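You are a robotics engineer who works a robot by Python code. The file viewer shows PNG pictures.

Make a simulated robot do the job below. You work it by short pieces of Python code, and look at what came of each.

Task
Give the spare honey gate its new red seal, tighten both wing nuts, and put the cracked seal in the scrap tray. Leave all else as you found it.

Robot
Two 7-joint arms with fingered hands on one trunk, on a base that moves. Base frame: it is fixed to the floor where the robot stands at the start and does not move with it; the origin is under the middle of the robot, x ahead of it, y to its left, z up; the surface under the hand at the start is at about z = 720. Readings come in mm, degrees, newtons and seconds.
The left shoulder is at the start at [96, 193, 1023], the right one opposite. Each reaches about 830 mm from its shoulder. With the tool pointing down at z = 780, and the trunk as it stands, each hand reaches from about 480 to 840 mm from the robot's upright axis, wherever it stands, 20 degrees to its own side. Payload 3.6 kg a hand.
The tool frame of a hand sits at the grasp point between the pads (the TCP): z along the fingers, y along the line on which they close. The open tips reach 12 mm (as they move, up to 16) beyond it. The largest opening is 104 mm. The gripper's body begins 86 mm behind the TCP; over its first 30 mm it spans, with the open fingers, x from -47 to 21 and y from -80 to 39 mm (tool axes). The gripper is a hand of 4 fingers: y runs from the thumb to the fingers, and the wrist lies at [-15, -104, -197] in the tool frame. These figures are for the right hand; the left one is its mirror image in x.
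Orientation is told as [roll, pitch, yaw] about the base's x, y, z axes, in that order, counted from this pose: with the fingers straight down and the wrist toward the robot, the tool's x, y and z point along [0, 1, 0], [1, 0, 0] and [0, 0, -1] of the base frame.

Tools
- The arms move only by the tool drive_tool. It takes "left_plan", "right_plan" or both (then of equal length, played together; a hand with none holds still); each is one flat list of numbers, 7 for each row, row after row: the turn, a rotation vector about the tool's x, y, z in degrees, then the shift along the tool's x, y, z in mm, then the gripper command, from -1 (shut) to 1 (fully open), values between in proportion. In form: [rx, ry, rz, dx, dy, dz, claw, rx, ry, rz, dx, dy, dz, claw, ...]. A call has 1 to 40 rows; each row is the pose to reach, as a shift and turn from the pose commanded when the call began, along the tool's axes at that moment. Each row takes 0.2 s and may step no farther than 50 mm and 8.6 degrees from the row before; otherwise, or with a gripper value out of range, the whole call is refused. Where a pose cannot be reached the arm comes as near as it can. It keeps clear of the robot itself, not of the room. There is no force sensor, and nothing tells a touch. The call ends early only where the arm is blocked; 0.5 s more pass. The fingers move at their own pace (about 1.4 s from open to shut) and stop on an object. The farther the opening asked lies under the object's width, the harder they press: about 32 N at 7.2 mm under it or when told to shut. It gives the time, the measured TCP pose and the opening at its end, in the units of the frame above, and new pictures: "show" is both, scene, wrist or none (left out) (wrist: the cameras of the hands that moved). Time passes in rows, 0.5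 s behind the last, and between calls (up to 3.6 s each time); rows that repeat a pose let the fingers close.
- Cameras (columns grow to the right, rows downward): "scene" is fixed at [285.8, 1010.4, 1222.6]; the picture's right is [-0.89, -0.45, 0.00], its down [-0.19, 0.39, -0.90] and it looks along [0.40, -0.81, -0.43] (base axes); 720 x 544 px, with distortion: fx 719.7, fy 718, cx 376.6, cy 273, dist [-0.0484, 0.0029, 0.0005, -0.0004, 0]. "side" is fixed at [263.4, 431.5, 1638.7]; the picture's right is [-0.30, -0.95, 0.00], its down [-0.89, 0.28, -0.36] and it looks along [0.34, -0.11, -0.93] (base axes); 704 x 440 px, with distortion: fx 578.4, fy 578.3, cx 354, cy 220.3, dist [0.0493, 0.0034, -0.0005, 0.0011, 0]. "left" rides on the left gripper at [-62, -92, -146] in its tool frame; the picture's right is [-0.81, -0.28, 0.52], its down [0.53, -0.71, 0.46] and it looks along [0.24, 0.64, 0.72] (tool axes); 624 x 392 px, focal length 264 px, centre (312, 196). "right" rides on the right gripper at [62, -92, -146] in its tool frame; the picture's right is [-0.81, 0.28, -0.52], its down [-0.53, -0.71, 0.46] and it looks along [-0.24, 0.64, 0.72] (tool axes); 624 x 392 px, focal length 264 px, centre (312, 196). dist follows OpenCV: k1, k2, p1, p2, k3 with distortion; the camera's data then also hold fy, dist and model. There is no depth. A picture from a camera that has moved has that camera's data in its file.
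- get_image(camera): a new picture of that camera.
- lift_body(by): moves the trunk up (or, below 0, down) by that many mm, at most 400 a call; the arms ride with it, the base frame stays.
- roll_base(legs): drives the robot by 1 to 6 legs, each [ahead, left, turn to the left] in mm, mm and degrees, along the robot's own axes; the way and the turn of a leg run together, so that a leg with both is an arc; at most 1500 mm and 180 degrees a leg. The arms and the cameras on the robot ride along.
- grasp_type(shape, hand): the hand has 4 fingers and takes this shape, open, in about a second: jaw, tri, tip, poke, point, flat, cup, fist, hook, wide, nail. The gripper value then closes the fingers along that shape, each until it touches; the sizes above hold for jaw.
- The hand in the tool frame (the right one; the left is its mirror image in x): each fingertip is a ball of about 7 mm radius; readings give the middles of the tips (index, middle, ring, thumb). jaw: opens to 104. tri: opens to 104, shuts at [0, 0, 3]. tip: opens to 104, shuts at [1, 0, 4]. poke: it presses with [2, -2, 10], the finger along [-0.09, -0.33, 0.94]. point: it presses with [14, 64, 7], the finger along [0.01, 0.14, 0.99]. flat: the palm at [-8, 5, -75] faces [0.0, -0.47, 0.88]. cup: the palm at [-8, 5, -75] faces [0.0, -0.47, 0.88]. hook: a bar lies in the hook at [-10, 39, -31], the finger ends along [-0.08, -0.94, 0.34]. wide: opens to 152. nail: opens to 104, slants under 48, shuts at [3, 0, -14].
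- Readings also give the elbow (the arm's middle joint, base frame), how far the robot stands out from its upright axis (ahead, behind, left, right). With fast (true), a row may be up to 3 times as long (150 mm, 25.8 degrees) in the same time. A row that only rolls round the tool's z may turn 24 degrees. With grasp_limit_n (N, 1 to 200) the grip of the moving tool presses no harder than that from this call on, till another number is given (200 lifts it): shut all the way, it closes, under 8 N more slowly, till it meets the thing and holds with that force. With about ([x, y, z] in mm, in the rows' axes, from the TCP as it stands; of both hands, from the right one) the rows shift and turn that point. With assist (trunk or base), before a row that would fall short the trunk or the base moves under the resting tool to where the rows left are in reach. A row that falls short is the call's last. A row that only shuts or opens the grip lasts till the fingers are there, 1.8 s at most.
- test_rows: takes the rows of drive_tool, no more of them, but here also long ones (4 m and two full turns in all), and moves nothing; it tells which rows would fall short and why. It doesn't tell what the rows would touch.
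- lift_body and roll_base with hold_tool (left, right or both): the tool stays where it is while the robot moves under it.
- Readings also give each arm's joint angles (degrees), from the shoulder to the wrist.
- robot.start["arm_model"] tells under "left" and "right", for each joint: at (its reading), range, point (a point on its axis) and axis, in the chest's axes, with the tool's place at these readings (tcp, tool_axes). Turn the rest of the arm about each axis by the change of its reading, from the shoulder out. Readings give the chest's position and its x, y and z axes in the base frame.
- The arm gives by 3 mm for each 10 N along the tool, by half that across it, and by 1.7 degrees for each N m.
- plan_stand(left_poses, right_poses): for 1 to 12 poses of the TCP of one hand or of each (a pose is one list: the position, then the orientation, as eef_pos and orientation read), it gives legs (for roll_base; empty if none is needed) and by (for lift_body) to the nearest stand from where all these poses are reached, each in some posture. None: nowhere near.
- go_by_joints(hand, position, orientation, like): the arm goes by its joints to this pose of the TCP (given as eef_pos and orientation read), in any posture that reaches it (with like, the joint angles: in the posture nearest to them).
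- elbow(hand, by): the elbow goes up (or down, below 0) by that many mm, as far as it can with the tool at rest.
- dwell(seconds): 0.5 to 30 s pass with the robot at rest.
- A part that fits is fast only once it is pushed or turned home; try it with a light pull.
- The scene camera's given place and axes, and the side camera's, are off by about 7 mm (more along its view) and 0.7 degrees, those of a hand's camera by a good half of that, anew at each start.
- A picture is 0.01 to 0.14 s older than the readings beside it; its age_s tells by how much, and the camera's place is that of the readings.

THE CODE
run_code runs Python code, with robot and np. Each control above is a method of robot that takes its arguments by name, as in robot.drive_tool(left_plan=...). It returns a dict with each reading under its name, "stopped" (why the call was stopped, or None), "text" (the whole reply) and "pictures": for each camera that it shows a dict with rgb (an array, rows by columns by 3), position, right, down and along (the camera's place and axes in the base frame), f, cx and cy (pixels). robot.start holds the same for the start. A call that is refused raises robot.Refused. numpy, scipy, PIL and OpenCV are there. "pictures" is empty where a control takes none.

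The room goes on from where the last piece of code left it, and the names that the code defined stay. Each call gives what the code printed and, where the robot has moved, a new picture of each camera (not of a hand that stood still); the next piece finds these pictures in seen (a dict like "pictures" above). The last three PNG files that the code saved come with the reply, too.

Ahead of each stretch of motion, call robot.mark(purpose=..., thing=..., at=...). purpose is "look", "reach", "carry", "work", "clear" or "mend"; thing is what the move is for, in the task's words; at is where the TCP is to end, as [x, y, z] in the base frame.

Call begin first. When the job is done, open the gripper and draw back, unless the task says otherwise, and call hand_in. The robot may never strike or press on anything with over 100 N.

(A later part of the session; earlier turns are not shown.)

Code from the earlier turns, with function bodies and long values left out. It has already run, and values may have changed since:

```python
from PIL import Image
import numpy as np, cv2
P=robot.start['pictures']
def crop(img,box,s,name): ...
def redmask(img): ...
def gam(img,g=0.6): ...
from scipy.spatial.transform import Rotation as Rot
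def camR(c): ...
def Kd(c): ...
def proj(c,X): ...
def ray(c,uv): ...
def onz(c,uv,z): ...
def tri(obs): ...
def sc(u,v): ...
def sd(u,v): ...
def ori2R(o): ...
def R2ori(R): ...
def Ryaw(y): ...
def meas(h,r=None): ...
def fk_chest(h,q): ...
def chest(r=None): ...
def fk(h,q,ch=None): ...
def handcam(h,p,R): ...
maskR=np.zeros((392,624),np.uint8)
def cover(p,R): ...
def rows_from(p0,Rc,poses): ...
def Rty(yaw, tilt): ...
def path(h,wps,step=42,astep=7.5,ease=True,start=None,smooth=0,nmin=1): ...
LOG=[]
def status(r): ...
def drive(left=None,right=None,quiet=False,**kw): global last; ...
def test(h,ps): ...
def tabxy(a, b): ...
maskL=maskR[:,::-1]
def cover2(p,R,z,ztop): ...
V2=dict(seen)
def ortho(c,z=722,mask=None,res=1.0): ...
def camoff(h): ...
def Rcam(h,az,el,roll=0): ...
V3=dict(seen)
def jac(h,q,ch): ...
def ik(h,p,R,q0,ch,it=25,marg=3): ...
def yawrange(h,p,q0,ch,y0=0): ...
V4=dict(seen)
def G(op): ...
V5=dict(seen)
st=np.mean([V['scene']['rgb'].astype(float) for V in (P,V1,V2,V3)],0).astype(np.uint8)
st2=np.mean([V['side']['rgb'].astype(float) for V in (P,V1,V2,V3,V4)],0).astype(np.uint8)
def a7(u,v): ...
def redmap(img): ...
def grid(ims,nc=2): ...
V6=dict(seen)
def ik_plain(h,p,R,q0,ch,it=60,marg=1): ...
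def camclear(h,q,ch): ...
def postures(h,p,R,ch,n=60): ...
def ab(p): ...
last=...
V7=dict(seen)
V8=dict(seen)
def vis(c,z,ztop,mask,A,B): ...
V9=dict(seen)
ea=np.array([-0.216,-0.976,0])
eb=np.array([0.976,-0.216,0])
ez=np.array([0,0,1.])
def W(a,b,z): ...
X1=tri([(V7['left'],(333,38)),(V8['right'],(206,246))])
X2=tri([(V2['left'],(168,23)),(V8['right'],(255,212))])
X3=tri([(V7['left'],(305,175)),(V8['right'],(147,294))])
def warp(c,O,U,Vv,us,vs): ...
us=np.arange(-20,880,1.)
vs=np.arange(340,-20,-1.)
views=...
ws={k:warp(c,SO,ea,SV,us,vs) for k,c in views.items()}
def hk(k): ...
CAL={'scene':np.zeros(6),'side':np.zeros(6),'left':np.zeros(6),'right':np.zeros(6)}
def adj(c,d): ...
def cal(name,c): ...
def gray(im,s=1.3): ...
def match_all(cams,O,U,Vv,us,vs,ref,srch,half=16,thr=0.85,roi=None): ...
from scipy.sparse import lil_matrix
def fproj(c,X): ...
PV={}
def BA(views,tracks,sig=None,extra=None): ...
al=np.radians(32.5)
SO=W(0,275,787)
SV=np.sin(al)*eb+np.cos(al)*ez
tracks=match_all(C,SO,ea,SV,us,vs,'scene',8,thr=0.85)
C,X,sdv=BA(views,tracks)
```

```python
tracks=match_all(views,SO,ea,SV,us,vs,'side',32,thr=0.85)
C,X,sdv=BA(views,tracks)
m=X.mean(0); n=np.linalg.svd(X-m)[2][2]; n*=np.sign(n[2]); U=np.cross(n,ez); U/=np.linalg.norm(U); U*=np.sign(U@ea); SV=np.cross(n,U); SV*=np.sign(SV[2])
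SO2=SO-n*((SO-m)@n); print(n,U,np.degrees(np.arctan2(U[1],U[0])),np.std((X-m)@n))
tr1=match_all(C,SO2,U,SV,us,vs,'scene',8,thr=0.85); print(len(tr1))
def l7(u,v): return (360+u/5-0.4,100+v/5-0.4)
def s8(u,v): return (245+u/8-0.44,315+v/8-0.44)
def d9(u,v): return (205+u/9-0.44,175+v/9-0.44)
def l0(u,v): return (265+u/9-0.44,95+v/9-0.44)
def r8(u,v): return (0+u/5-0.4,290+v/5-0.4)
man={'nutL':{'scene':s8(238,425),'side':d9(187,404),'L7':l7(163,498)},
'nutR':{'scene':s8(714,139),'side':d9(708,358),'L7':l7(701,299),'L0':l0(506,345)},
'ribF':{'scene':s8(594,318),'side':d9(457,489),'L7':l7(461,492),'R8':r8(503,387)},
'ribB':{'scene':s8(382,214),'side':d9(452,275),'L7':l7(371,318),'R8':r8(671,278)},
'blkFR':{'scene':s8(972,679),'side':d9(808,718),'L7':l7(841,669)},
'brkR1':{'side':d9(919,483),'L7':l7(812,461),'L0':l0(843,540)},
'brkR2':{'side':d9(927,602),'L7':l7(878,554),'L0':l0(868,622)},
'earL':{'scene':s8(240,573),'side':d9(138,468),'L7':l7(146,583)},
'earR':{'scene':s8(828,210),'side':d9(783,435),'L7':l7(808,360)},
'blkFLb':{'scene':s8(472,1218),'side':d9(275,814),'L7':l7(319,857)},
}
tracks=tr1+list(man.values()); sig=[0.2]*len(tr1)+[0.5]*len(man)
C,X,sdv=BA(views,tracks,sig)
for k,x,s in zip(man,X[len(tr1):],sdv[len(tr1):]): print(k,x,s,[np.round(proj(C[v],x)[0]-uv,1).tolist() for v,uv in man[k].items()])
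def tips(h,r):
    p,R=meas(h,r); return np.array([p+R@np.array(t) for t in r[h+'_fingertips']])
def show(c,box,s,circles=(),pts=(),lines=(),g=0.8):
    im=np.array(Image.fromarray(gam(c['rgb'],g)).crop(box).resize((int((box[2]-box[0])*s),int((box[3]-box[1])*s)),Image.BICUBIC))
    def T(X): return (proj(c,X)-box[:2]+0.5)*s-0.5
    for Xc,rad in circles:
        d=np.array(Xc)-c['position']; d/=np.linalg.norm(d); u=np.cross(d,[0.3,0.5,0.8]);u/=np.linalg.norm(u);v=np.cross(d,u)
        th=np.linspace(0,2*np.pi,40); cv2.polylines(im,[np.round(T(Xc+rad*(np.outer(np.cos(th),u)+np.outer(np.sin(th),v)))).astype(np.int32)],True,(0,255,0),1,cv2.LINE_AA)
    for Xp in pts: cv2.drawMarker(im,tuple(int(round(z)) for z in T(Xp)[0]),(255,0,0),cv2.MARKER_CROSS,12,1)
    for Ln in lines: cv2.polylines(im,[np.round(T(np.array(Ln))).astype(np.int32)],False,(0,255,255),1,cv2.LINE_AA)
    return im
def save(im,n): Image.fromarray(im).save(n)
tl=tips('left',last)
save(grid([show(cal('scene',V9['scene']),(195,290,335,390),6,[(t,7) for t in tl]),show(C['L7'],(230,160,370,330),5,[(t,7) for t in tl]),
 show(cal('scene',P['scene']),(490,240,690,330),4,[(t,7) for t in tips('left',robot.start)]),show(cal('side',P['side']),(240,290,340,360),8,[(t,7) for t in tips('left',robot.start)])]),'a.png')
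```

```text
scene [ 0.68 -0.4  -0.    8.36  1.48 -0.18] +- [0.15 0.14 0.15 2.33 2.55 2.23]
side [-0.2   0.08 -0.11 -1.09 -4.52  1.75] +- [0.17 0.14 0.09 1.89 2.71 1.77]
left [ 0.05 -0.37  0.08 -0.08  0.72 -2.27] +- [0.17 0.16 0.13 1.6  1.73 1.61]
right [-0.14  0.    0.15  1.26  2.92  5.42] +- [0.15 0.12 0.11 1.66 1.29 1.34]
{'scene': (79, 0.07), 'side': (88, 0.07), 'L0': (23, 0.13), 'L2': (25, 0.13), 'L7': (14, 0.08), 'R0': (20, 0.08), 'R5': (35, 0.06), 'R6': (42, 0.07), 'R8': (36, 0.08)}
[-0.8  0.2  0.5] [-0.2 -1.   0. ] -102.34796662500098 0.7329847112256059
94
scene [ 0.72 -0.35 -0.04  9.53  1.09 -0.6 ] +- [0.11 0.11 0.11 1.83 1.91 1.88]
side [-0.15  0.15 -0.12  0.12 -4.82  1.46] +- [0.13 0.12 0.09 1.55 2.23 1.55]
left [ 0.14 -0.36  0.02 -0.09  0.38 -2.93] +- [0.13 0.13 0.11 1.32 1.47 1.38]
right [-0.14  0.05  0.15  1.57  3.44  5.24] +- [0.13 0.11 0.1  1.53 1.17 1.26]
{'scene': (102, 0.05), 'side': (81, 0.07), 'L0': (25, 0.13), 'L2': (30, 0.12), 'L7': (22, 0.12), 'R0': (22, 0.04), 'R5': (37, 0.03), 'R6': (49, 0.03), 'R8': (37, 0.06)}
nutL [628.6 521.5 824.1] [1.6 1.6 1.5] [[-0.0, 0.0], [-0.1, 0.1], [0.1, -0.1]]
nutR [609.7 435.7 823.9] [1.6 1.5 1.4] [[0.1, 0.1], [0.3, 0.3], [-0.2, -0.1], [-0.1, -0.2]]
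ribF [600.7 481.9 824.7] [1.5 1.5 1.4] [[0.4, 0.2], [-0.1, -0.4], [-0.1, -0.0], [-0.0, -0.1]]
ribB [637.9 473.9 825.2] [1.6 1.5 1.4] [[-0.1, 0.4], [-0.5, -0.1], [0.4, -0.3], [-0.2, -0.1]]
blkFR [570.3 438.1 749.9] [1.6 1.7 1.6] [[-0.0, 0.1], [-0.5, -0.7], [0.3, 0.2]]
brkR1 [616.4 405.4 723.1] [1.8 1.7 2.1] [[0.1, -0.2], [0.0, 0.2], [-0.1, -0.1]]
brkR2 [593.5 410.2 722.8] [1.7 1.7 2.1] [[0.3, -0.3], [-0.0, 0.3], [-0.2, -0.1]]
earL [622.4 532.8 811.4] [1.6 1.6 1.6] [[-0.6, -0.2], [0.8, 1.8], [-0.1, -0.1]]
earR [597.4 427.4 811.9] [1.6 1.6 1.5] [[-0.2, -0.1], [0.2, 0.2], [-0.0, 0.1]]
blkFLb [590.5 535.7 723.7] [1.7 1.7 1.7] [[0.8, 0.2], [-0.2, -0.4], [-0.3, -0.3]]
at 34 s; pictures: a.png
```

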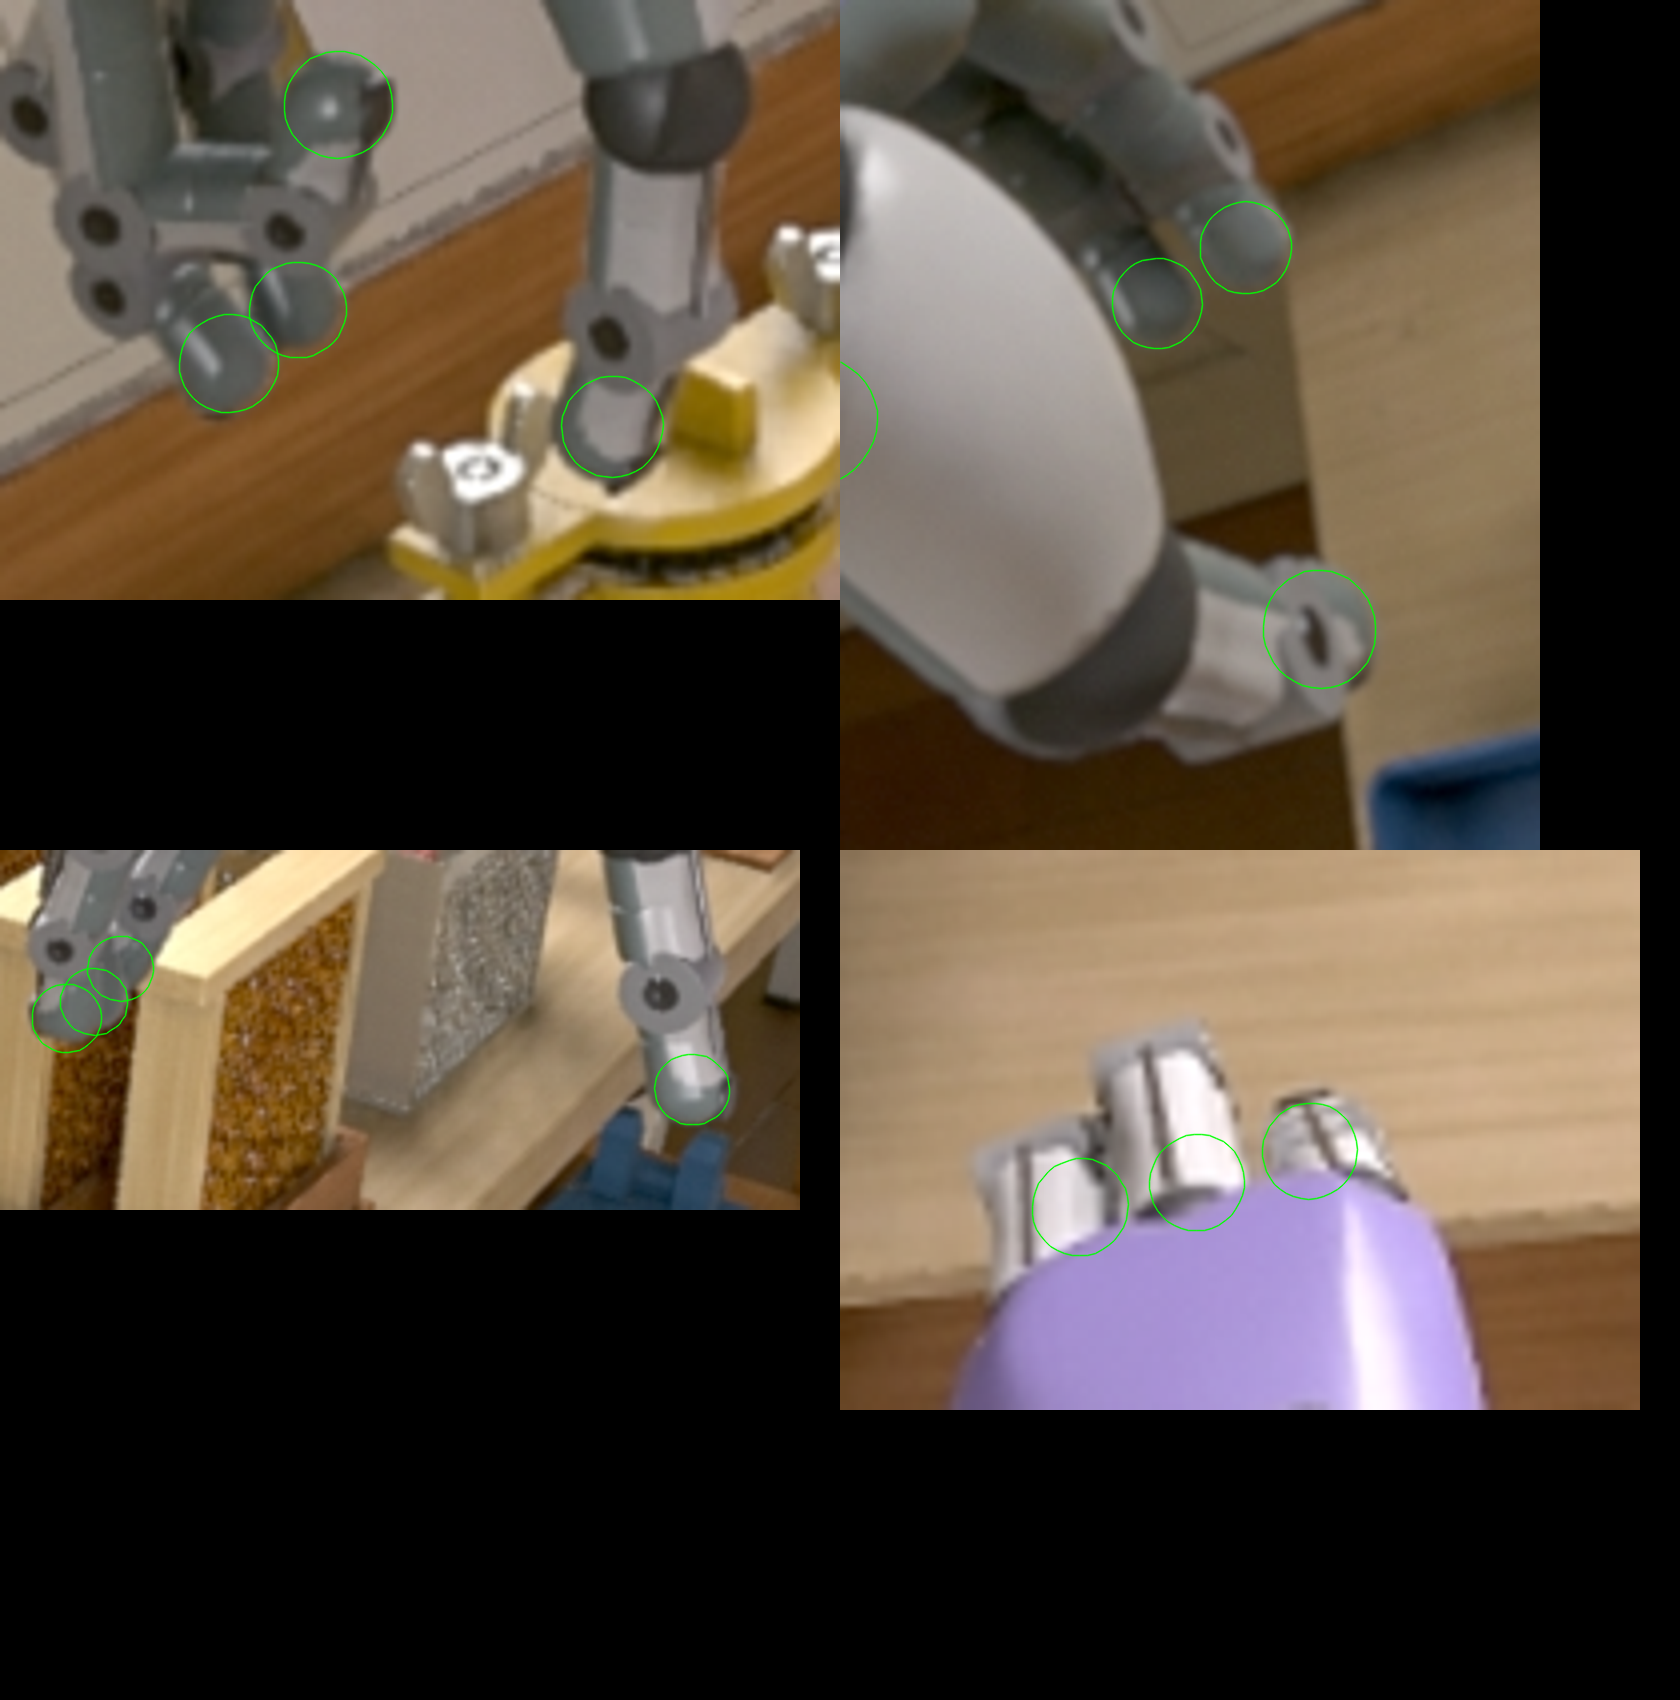

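```python
NL=np.array([628.6,521.5,824.0]); NR=np.array([609.7,435.7,824.0]); GC=(NL+NR)/2
ga=(NR-NL)/np.linalg.norm(NR-NL); gb=np.cross(ez,ga); GY=np.degrees(np.arctan2(gb[1],gb[0])); print(GC,ga,gb,GY)
def circ(c,r,z=None,n=40):
    th=np.linspace(0,2*np.pi,n); c=np.array(c,float).copy()
    if z is not None: c[2]=z
    return c+r*np.c_[np.cos(th),np.sin(th),0*th]
def g3(a,b,z): return np.array([*(GC+a*ga+b*gb)[:2],z])
def wing(N,z0=812,d=ga):
    o=np.array([N[0],N[1],z0]); return [np.array([o+s*d*a+ez*z for a,z in [(7,1),(15,10),(15,19),(12,22),(8,14)]]) for s in (1,-1)]
lines=[circ(N,8,z) for N in (NL,NR) for z in (824,812)]+[circ(GC,30,811.8),circ(GC,30,806.8),circ(GC,30,798.8)]+wing(NL)+wing(NR)
lines+=[[g3(a,b,825) for a,b in [(-2.5,-20),(2.5,-20),(2.5,20),(-2.5,20),(-2.5,-20)]]]
lines+=[[g3(a,b,811.8) for a,b in [(-54,-10),(54,-10),(54,10),(-54,10),(-54,-10)]]]
sc_=dict(C['scene']); sc_['rgb']=st; sd2=dict(C['side']); sd2['rgb']=st2
save(show(sc_,(250,300,395,420),9,lines=lines),'a.png'); save(show(C['L7'],(365,120,560,250),7,lines=lines),'b.png')
save(show(C['L2'],(155,55,265,140),11,lines=lines,g=0.6),'c.png')
```

```text
[619.2 478.6 824. ] [-0.2 -1.   0. ] [ 1.  -0.2  0. ] -12.422704535045282
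at 34 s; pictures: a.png, b.png, c.png
```

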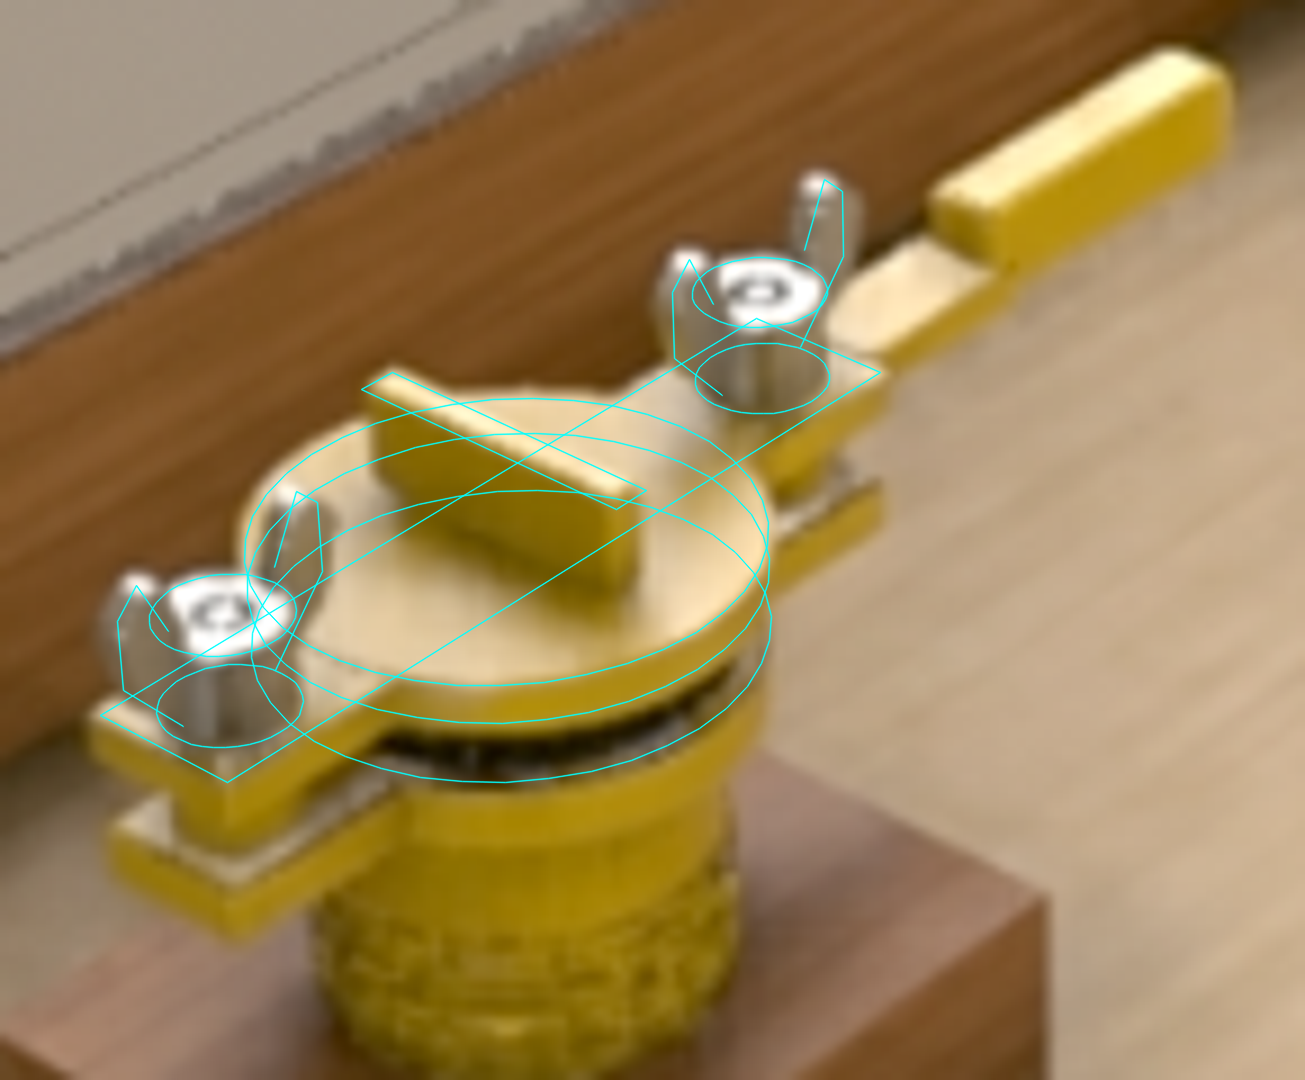

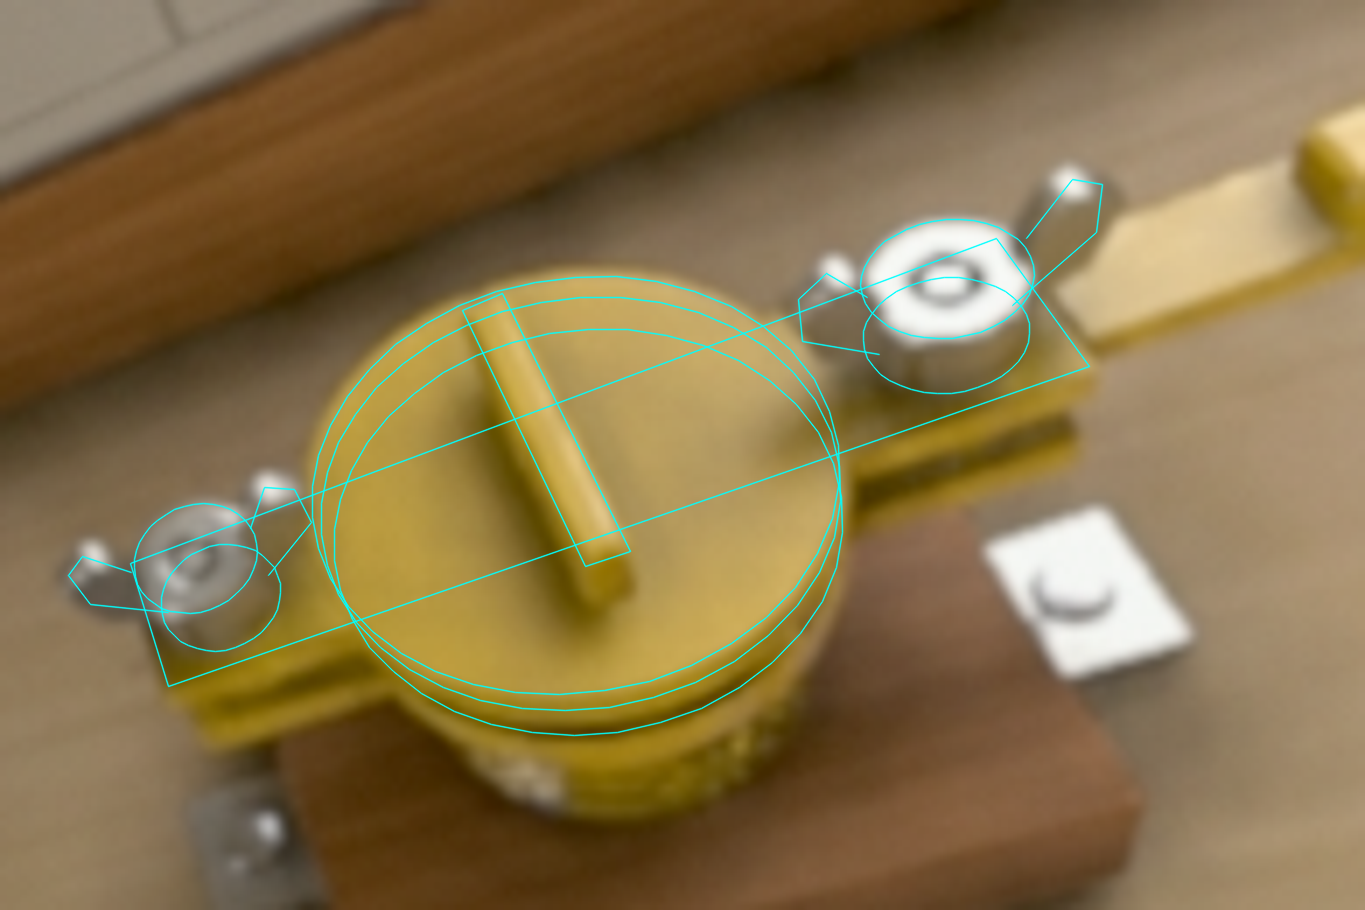

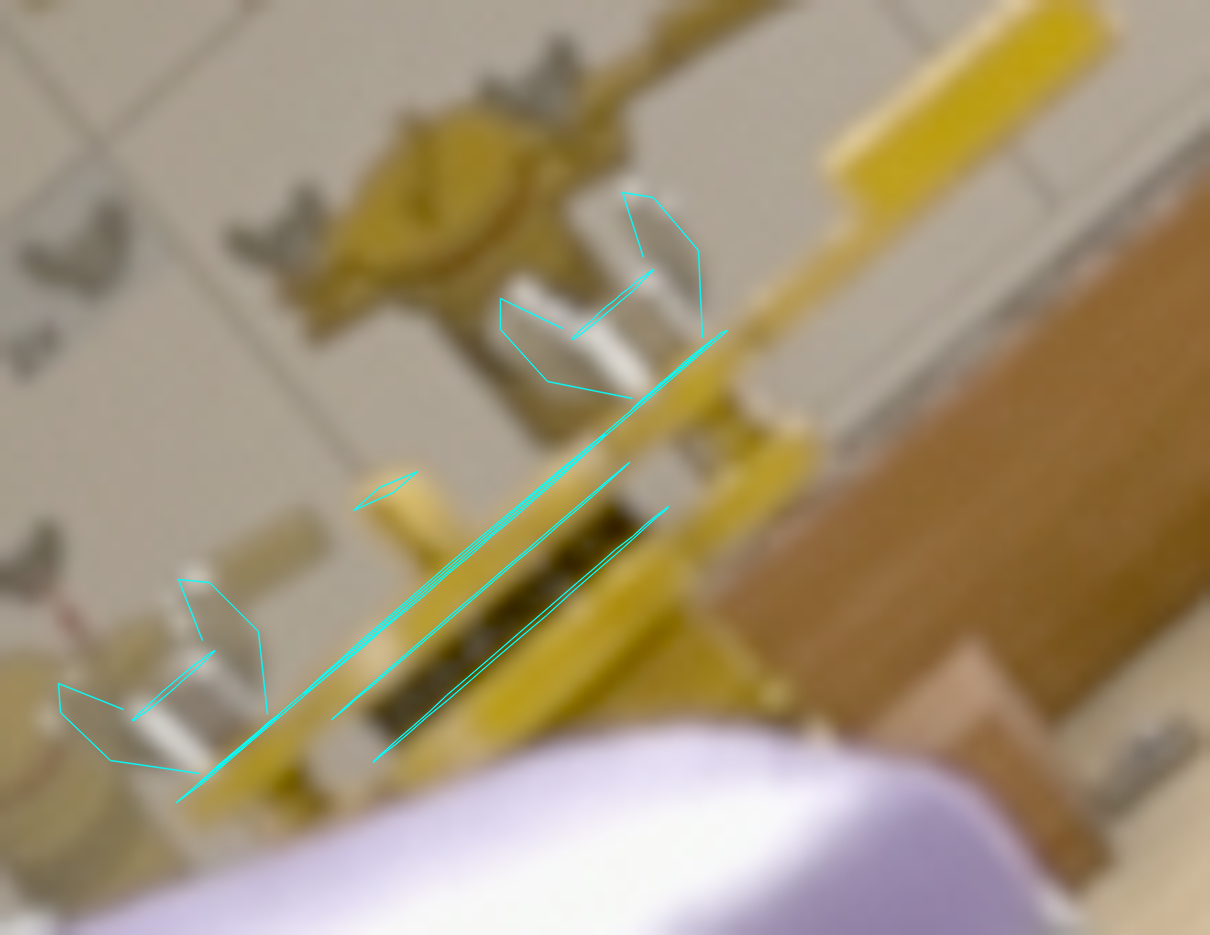

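```python
gc=np.array([0.2,1.3,0])
def npose(N,yaw,z,op):
    R=Ryaw(yaw); p=np.array([N[0],N[1],z])-R@gc; return (p,R,G(op) if op>0 else -1.)
for nm,N in (('L',NL),('R',NR)):
    for s in (1,-1):
        ps=[npose(N,GY,850,38),npose(N,GY,824,38)]+[npose(N,GY+s*k*10,824,38) for k in range(1,21)]
        print(nm,s,test('left',ps)[:260])
    ys=list(np.arange(10,101,10))+list(np.arange(80,-101,-20))+list(np.arange(-80,101,20))
    ps=[npose(N,GY,850,38),npose(N,GY,824,38)]+[npose(N,GY+y,824,38) for y in ys]
    print(nm,'cycle',test('left',ps)[:260])
```

```text
L 1 left hand would fall short: row 20, 21, 22 (row 20: joint 3, 7 at its end (1 is at the shoulder); short by 3.0 mm and 12.0 degrees; another posture of the arm reaches the last pose; with assist the robot looks for a place from which the rows are in reach)
L -1 left hand would fall short: row 19, 20, 21 (row 19: joint 3, 7 at its end (1 is at the shoulder); short by 1.0 mm and 23.0 degrees; another posture of the arm reaches the last pose; with assist the robot looks for a place from which the rows are in reach)
L cycle every row is in reach
R 1 left hand would fall short: row 17, 18, 19, 20, 21, 22 (row 17: joint 3, 7 at its end (1 is at the shoulder); short by 1.0 mm and 5.0 degrees; another posture of the arm reaches the last pose; with assist the robot looks for a place from which the rows are in 
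R -1 left hand would fall short: row 19, 20, 21, 22 (row 19: joint 3, 7 at its end (1 is at the shoulder); short by 2.0 mm and 44.0 degrees; another posture of the arm reaches the last pose; with assist the robot looks for a place from which the rows are in reach)
R cycle every row is in reach
at 34 s; pictures: scene, side
```

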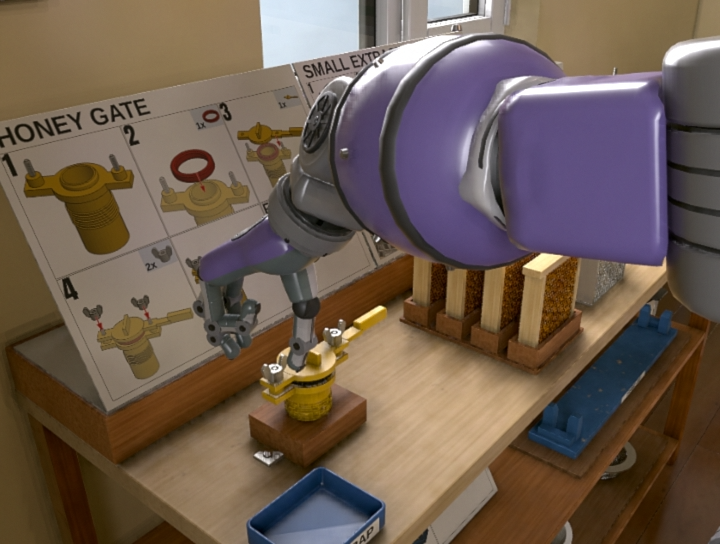

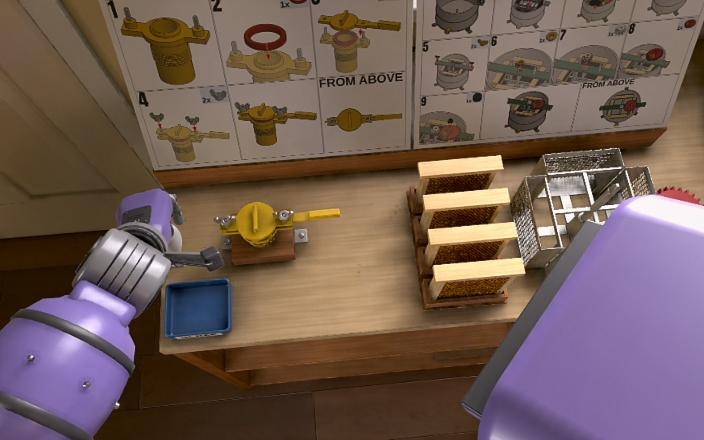

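```python
robot.mark(purpose='reach',thing='left wing nut',at=[float(x) for x in npose(NL,GY,824,38)[0]])
ps=path('left',[npose(NL,GY,858,38),npose(NL,GY,824,38)],step=22,smooth=0.8)
r=drive(left=ps,show='both')
def look(r,N,name='a.png',z0=812,d=None,extra=(),box=None):
    pics=r['pictures'] if r['pictures'] else seen
    tl=tips('left',r)[[0,1,3]]
    ln=[circ(N,8,z0),circ(N,8,z0+12)]+wing(N,z0,ga if d is None else d)+list(extra)
    ims=[]
    for k,hw,s in (('scene',45,7),('left',55,5.73)):
        c=cal(k,pics[k]); u,v=proj(c,[N[0],N[1],z0+12])[0].round().astype(int)
        ims.append(show(c,(u-hw,v-hw,u+hw,v+hw),s,[(t,7) for t in tl],lines=ln))
    save(grid(ims),name)
look(r,NL); print(r['left_fingertips'])
```

```text
left [626.8 522.8 823.1] [  0.    0.2 -12.2] open 38.0 err [-0.5  1.2 -0.9] [0.  0.2 0.2] q [60.5, 74.8, -42.2, 108.4, 53.0, -52.3, 36.4]
right [  66.4 -183.4  536. ] [ 36.4 -13.4 -51.7] open 103.8 err [-1.8  3.8  2.3] [-0.   0.2 -0.2] q [20.4, 51.6, -106.0, 50.9, -74.5, -83.1, -134.2]
t 35.7 stopped None chest [107.3, 263.4, 1146.7] base [51.8, 275.3, -12.2]
[[-7.9, 25.5, 3.7], [8.9, 25.3, 4.1], [24.7, -6.8, -55.3], [-0.4, -27.0, 3.0]]
at 36 s; pictures: scene, left, side, a.png
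```

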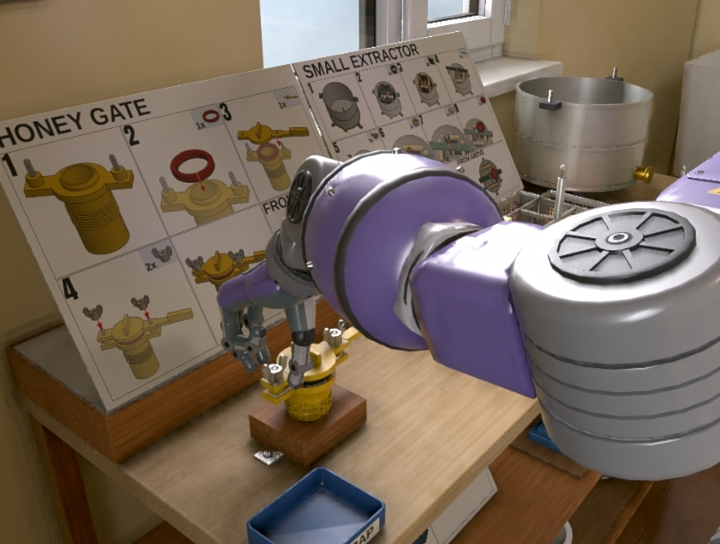

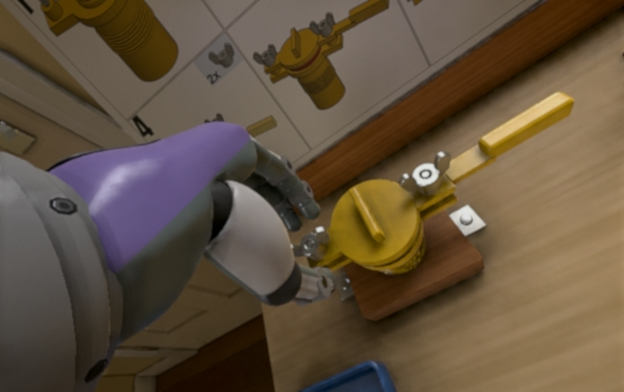

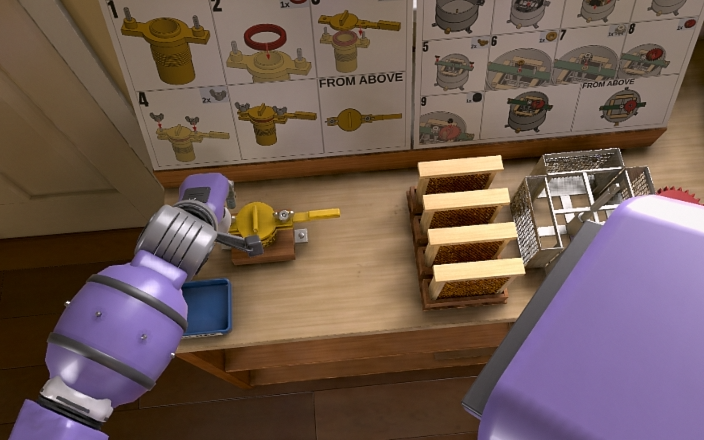

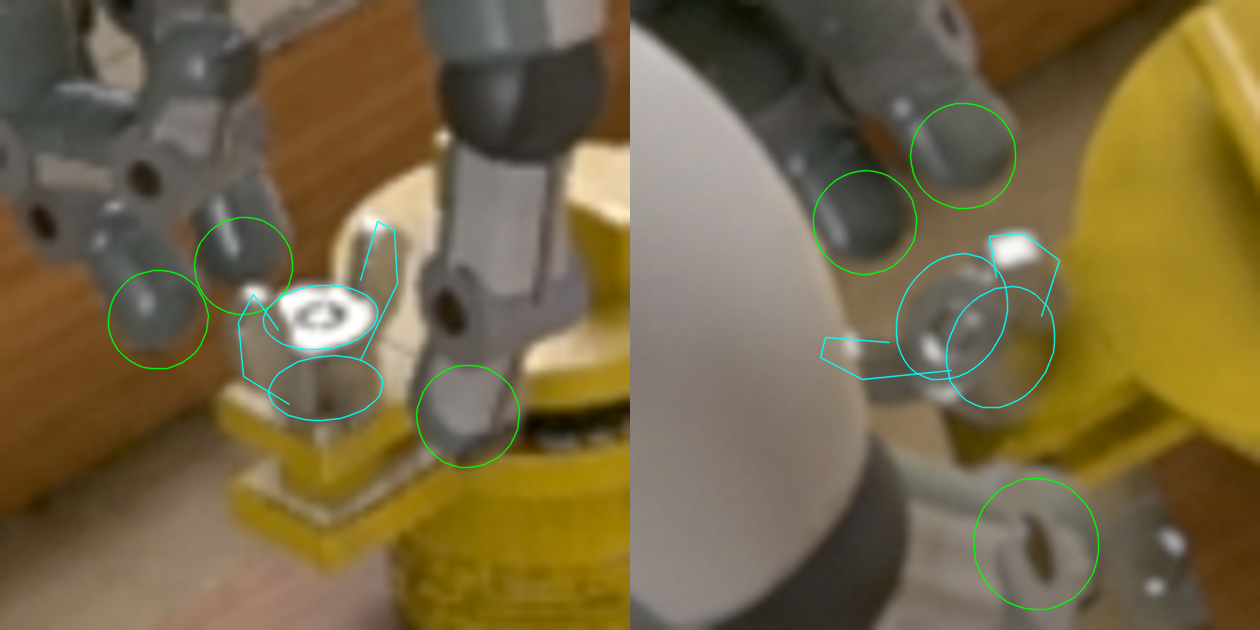

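```python
def rest(r):
    o=dict(r); o['pictures']={k:robot.get_image(camera=k)['pictures'][k] for k in ('scene','left','side')}; return o
def tcp_from_cam(h,c):
    off,ax=camoff(h); R=camR(c).T@ax; return np.array(c['position'])-R@off,R
rr=rest(r)
print(r['pictures']['left']['position'],rr['pictures']['left']['position'],r['pictures']['left']['age_s'])
print(tcp_from_cam('left',rr['pictures']['left'])[0],R2ori(tcp_from_cam('left',rr['pictures']['left'])[1]))
look(rr,NL)
```

```text
[523.7 480.2 969.9] [523.7 480.2 969.9] 0.02
[626.6 522.1 823.9] [  0.1   0.3 -12.2]
at 36 s; pictures: a.png
```

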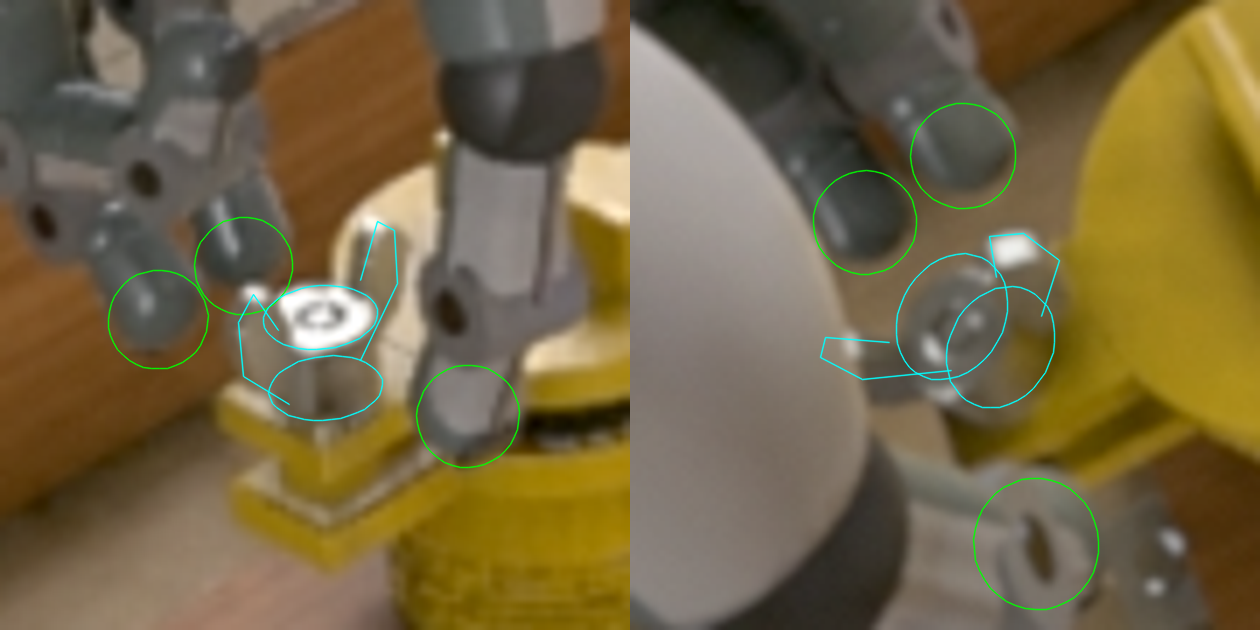

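```python
print(camoff('left')[0])
for rr_ in LOG:
    if 'left' in rr_['pictures']:
        p,R=meas('left',rr_); print(R.T@(rr_['pictures']['left']['position']-p))
robot.mark(purpose='work',thing='left wing nut',at=[float(x) for x in npose(NL,GY,823.5,0)[0]])
r=drive(left=[npose(NL,GY,823.5,22),npose(NL,GY,823.5,22),npose(NL,GY,823.5,0)],show='both')
look(rest(r),NL); print(r['left_fingertips'])
```

```text
[ -62.5  -92.6 -145.5]
[ -63.4  -92.3 -146.5]
left [626.6 520.9 821.7] [  0.    0.2 -12.3] open 8.1 err [-0.7 -0.7 -1.8] [0.  0.2 0.1] q [60.4, 74.7, -42.3, 108.4, 52.7, -52.1, 36.5]
right [  66.3 -183.4  536. ] [ 36.4 -13.4 -51.7] open 103.8 err [-1.9  3.8  2.3] [-0.   0.2 -0.2] q [20.4, 51.6, -106.0, 50.9, -74.5, -83.1, -134.2]
t 38.5 stopped None chest [107.3, 263.3, 1146.7] base [51.8, 275.3, -12.2]
[[-8.4, 7.2, 2.8], [12.5, 5.4, 2.9], [25.2, -7.6, -61.4], [-1.7, -11.2, 1.4]]
at 38 s; pictures: scene, left, side, a.png
```

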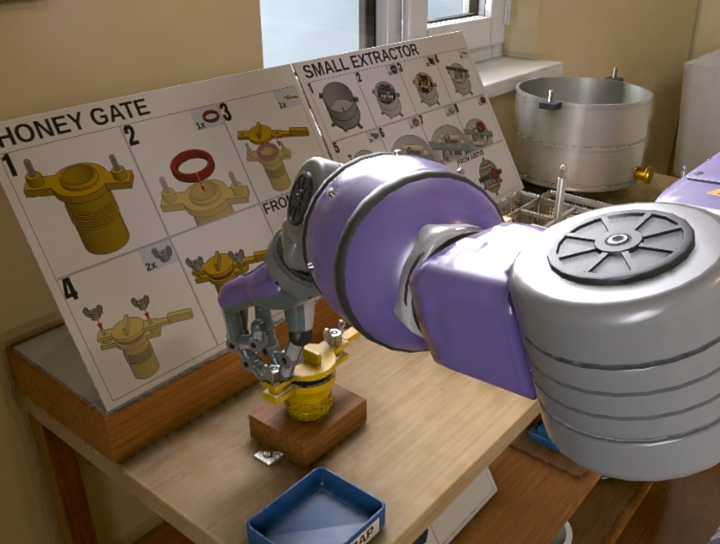

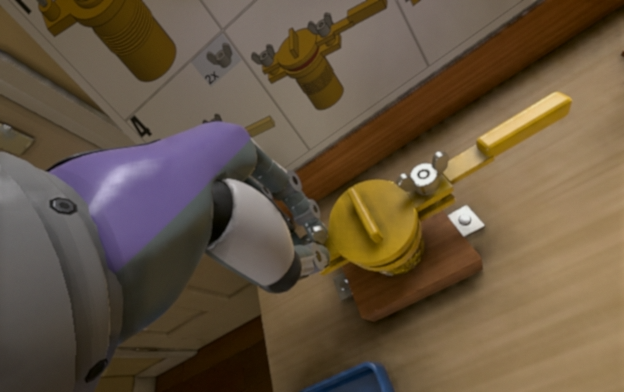

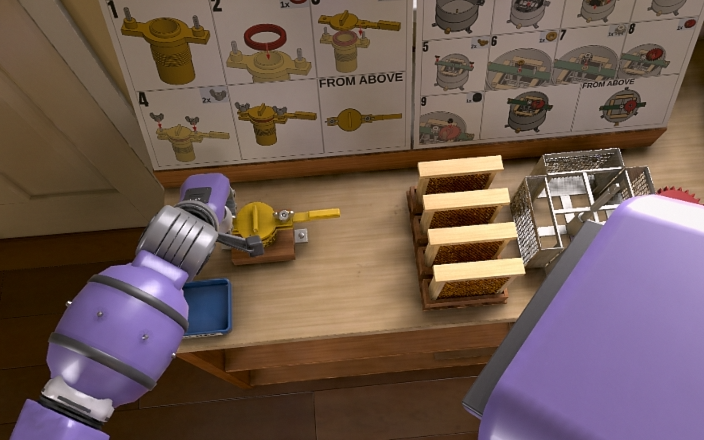

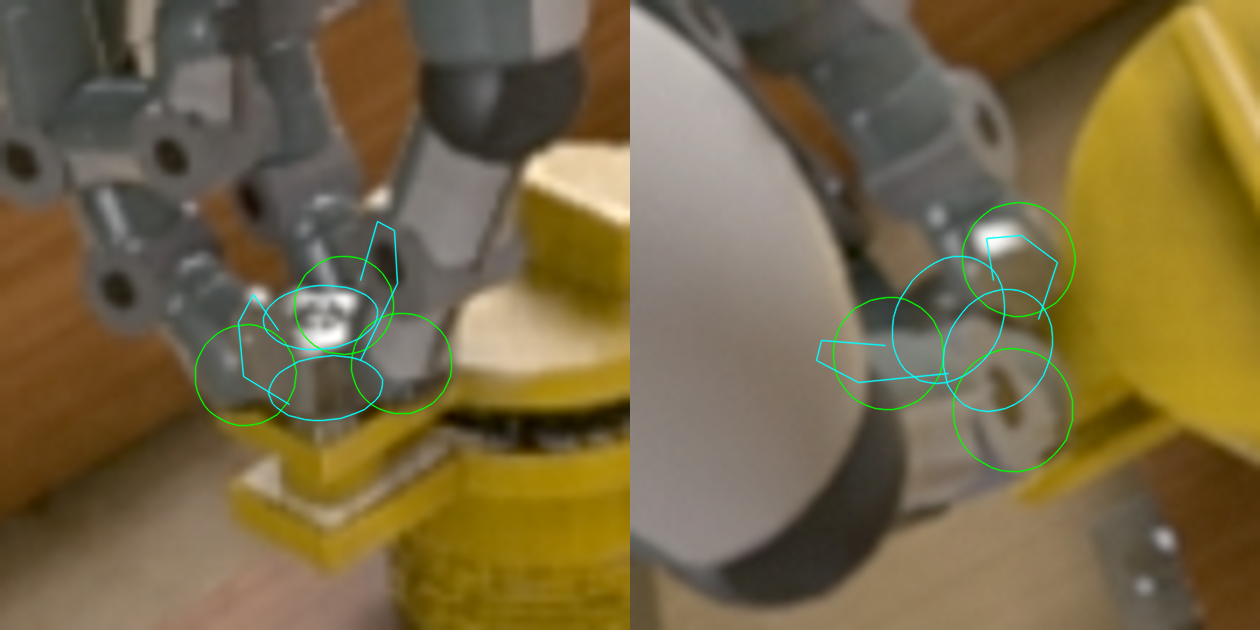

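```python
def turn(N,y0,y1,z0,z1,op,astep=8.4):
    n=int(np.ceil(abs(y1-y0)/astep))
    return [npose(N,GY+y0+(y1-y0)*k/n,z0+(z1-z0)*k/n,op) for k in range(1,n+1)]
r=drive(left=turn(NL,0,100,823.5,824.1,0),show='both')
def wd(y): return Rot.from_euler('z',y,degrees=True).apply(ga)
look(rest(r),NL,d=wd(100)); print(r['left_fingertips'])
```

```text
left [633.9 520.9 823.4] [-0.5 -0.4 88. ] open 3.5 err [ 5.2  0.7 -0.7] [ 0.4 -0.5  0.4] q [91.5, 49.2, -68.8, 90.5, 44.5, -115.4, 132.3]
right [  68.6 -183.1  537. ] [ 36.3 -13.3 -51.7] open 103.8 err [0.4 4.1 3.3] [ 0.   0.3 -0.2] q [20.5, 51.8, -106.0, 51.3, -74.5, -83.1, -134.4]
t 41.4 stopped None chest [108.7, 262.8, 1145.1] base [52.0, 275.3, -12.2]
[[-4.8, 0.9, 1.5], [8.2, 10.4, 5.4], [25.9, -3.8, -64.4], [12.8, -9.2, -1.3]]
at 41 s; pictures: scene, left, side, a.png
```

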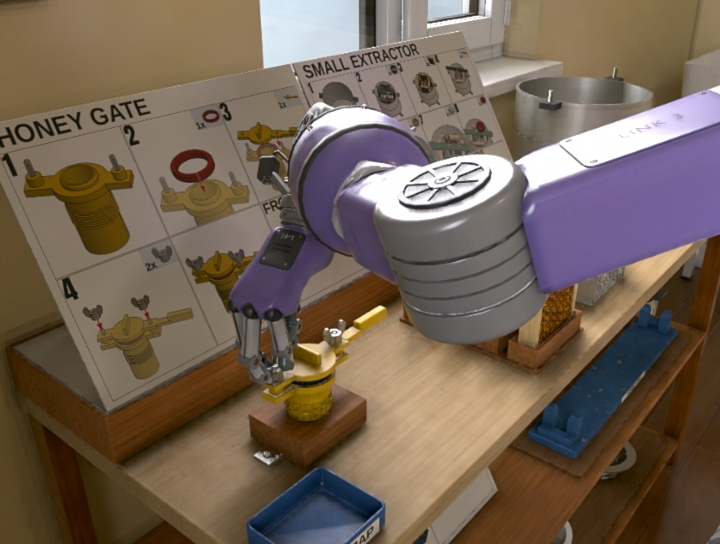

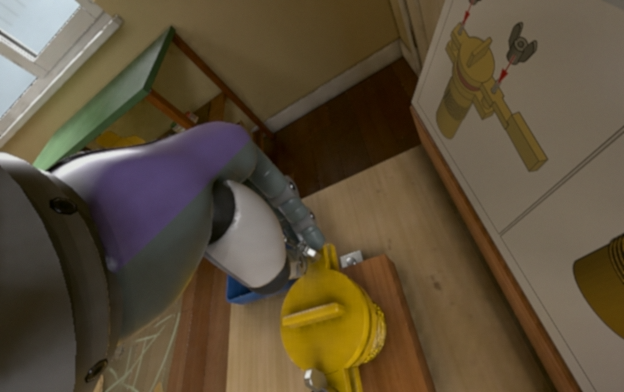

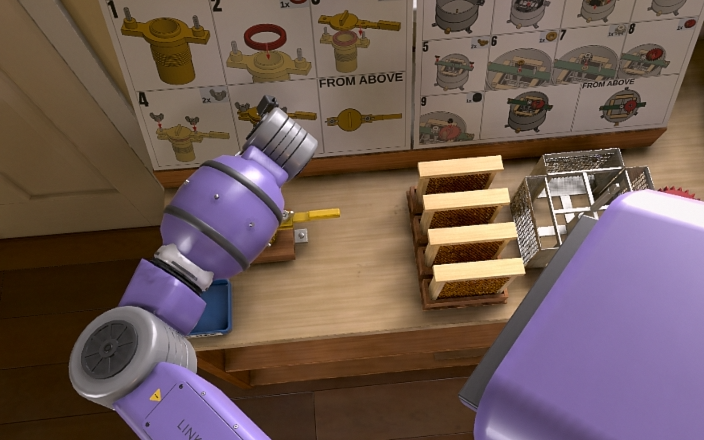

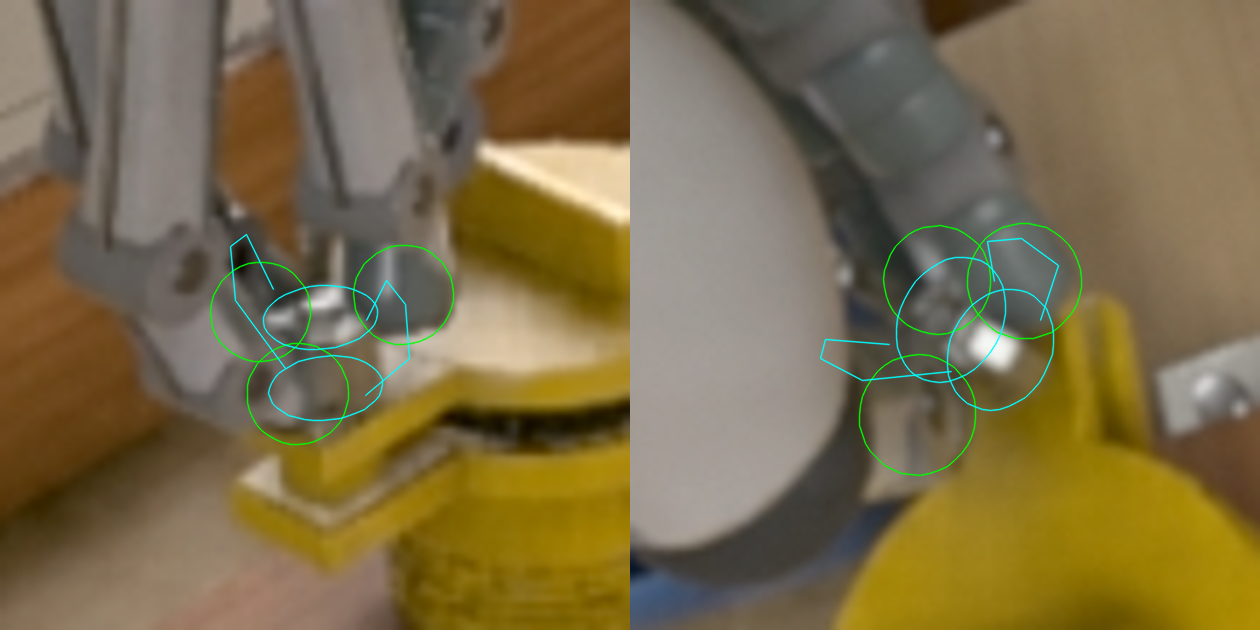

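```python
rr=rest(r); c=cal('left',rr['pictures']['left']); u,v=proj(c,NL)[0].round().astype(int)
def ang_of(c,uv,N,z):
    X=onz(c,uv,z); d=X[:2]-N[:2]; return np.degrees(np.arctan2(d@gb[:2],d@ga[:2])).round(1),np.linalg.norm(d).round(1)
print(ang_of(c,(u-55+(992-630)/5.73-0.4,v-55+346/5.73-0.4),NL,833.5))
save(show(c,(270,210,350,290),12,g=0.6),'a.png')
save(show(cal('scene',rr['pictures']['scene']),(235,335,315,405),13,g=0.6),'b.png')
print(tips('left',r)-NL)
```

```text
(np.float64(44.8), np.float64(14.8))
[[ 10.1   0.1  -2.1]
 [ -2.5  10.1  -6. ]
 [-21.3  -3.9  63.5]
 [ -7.8  -9.4   0.5]]
at 41 s; pictures: a.png, b.png
```

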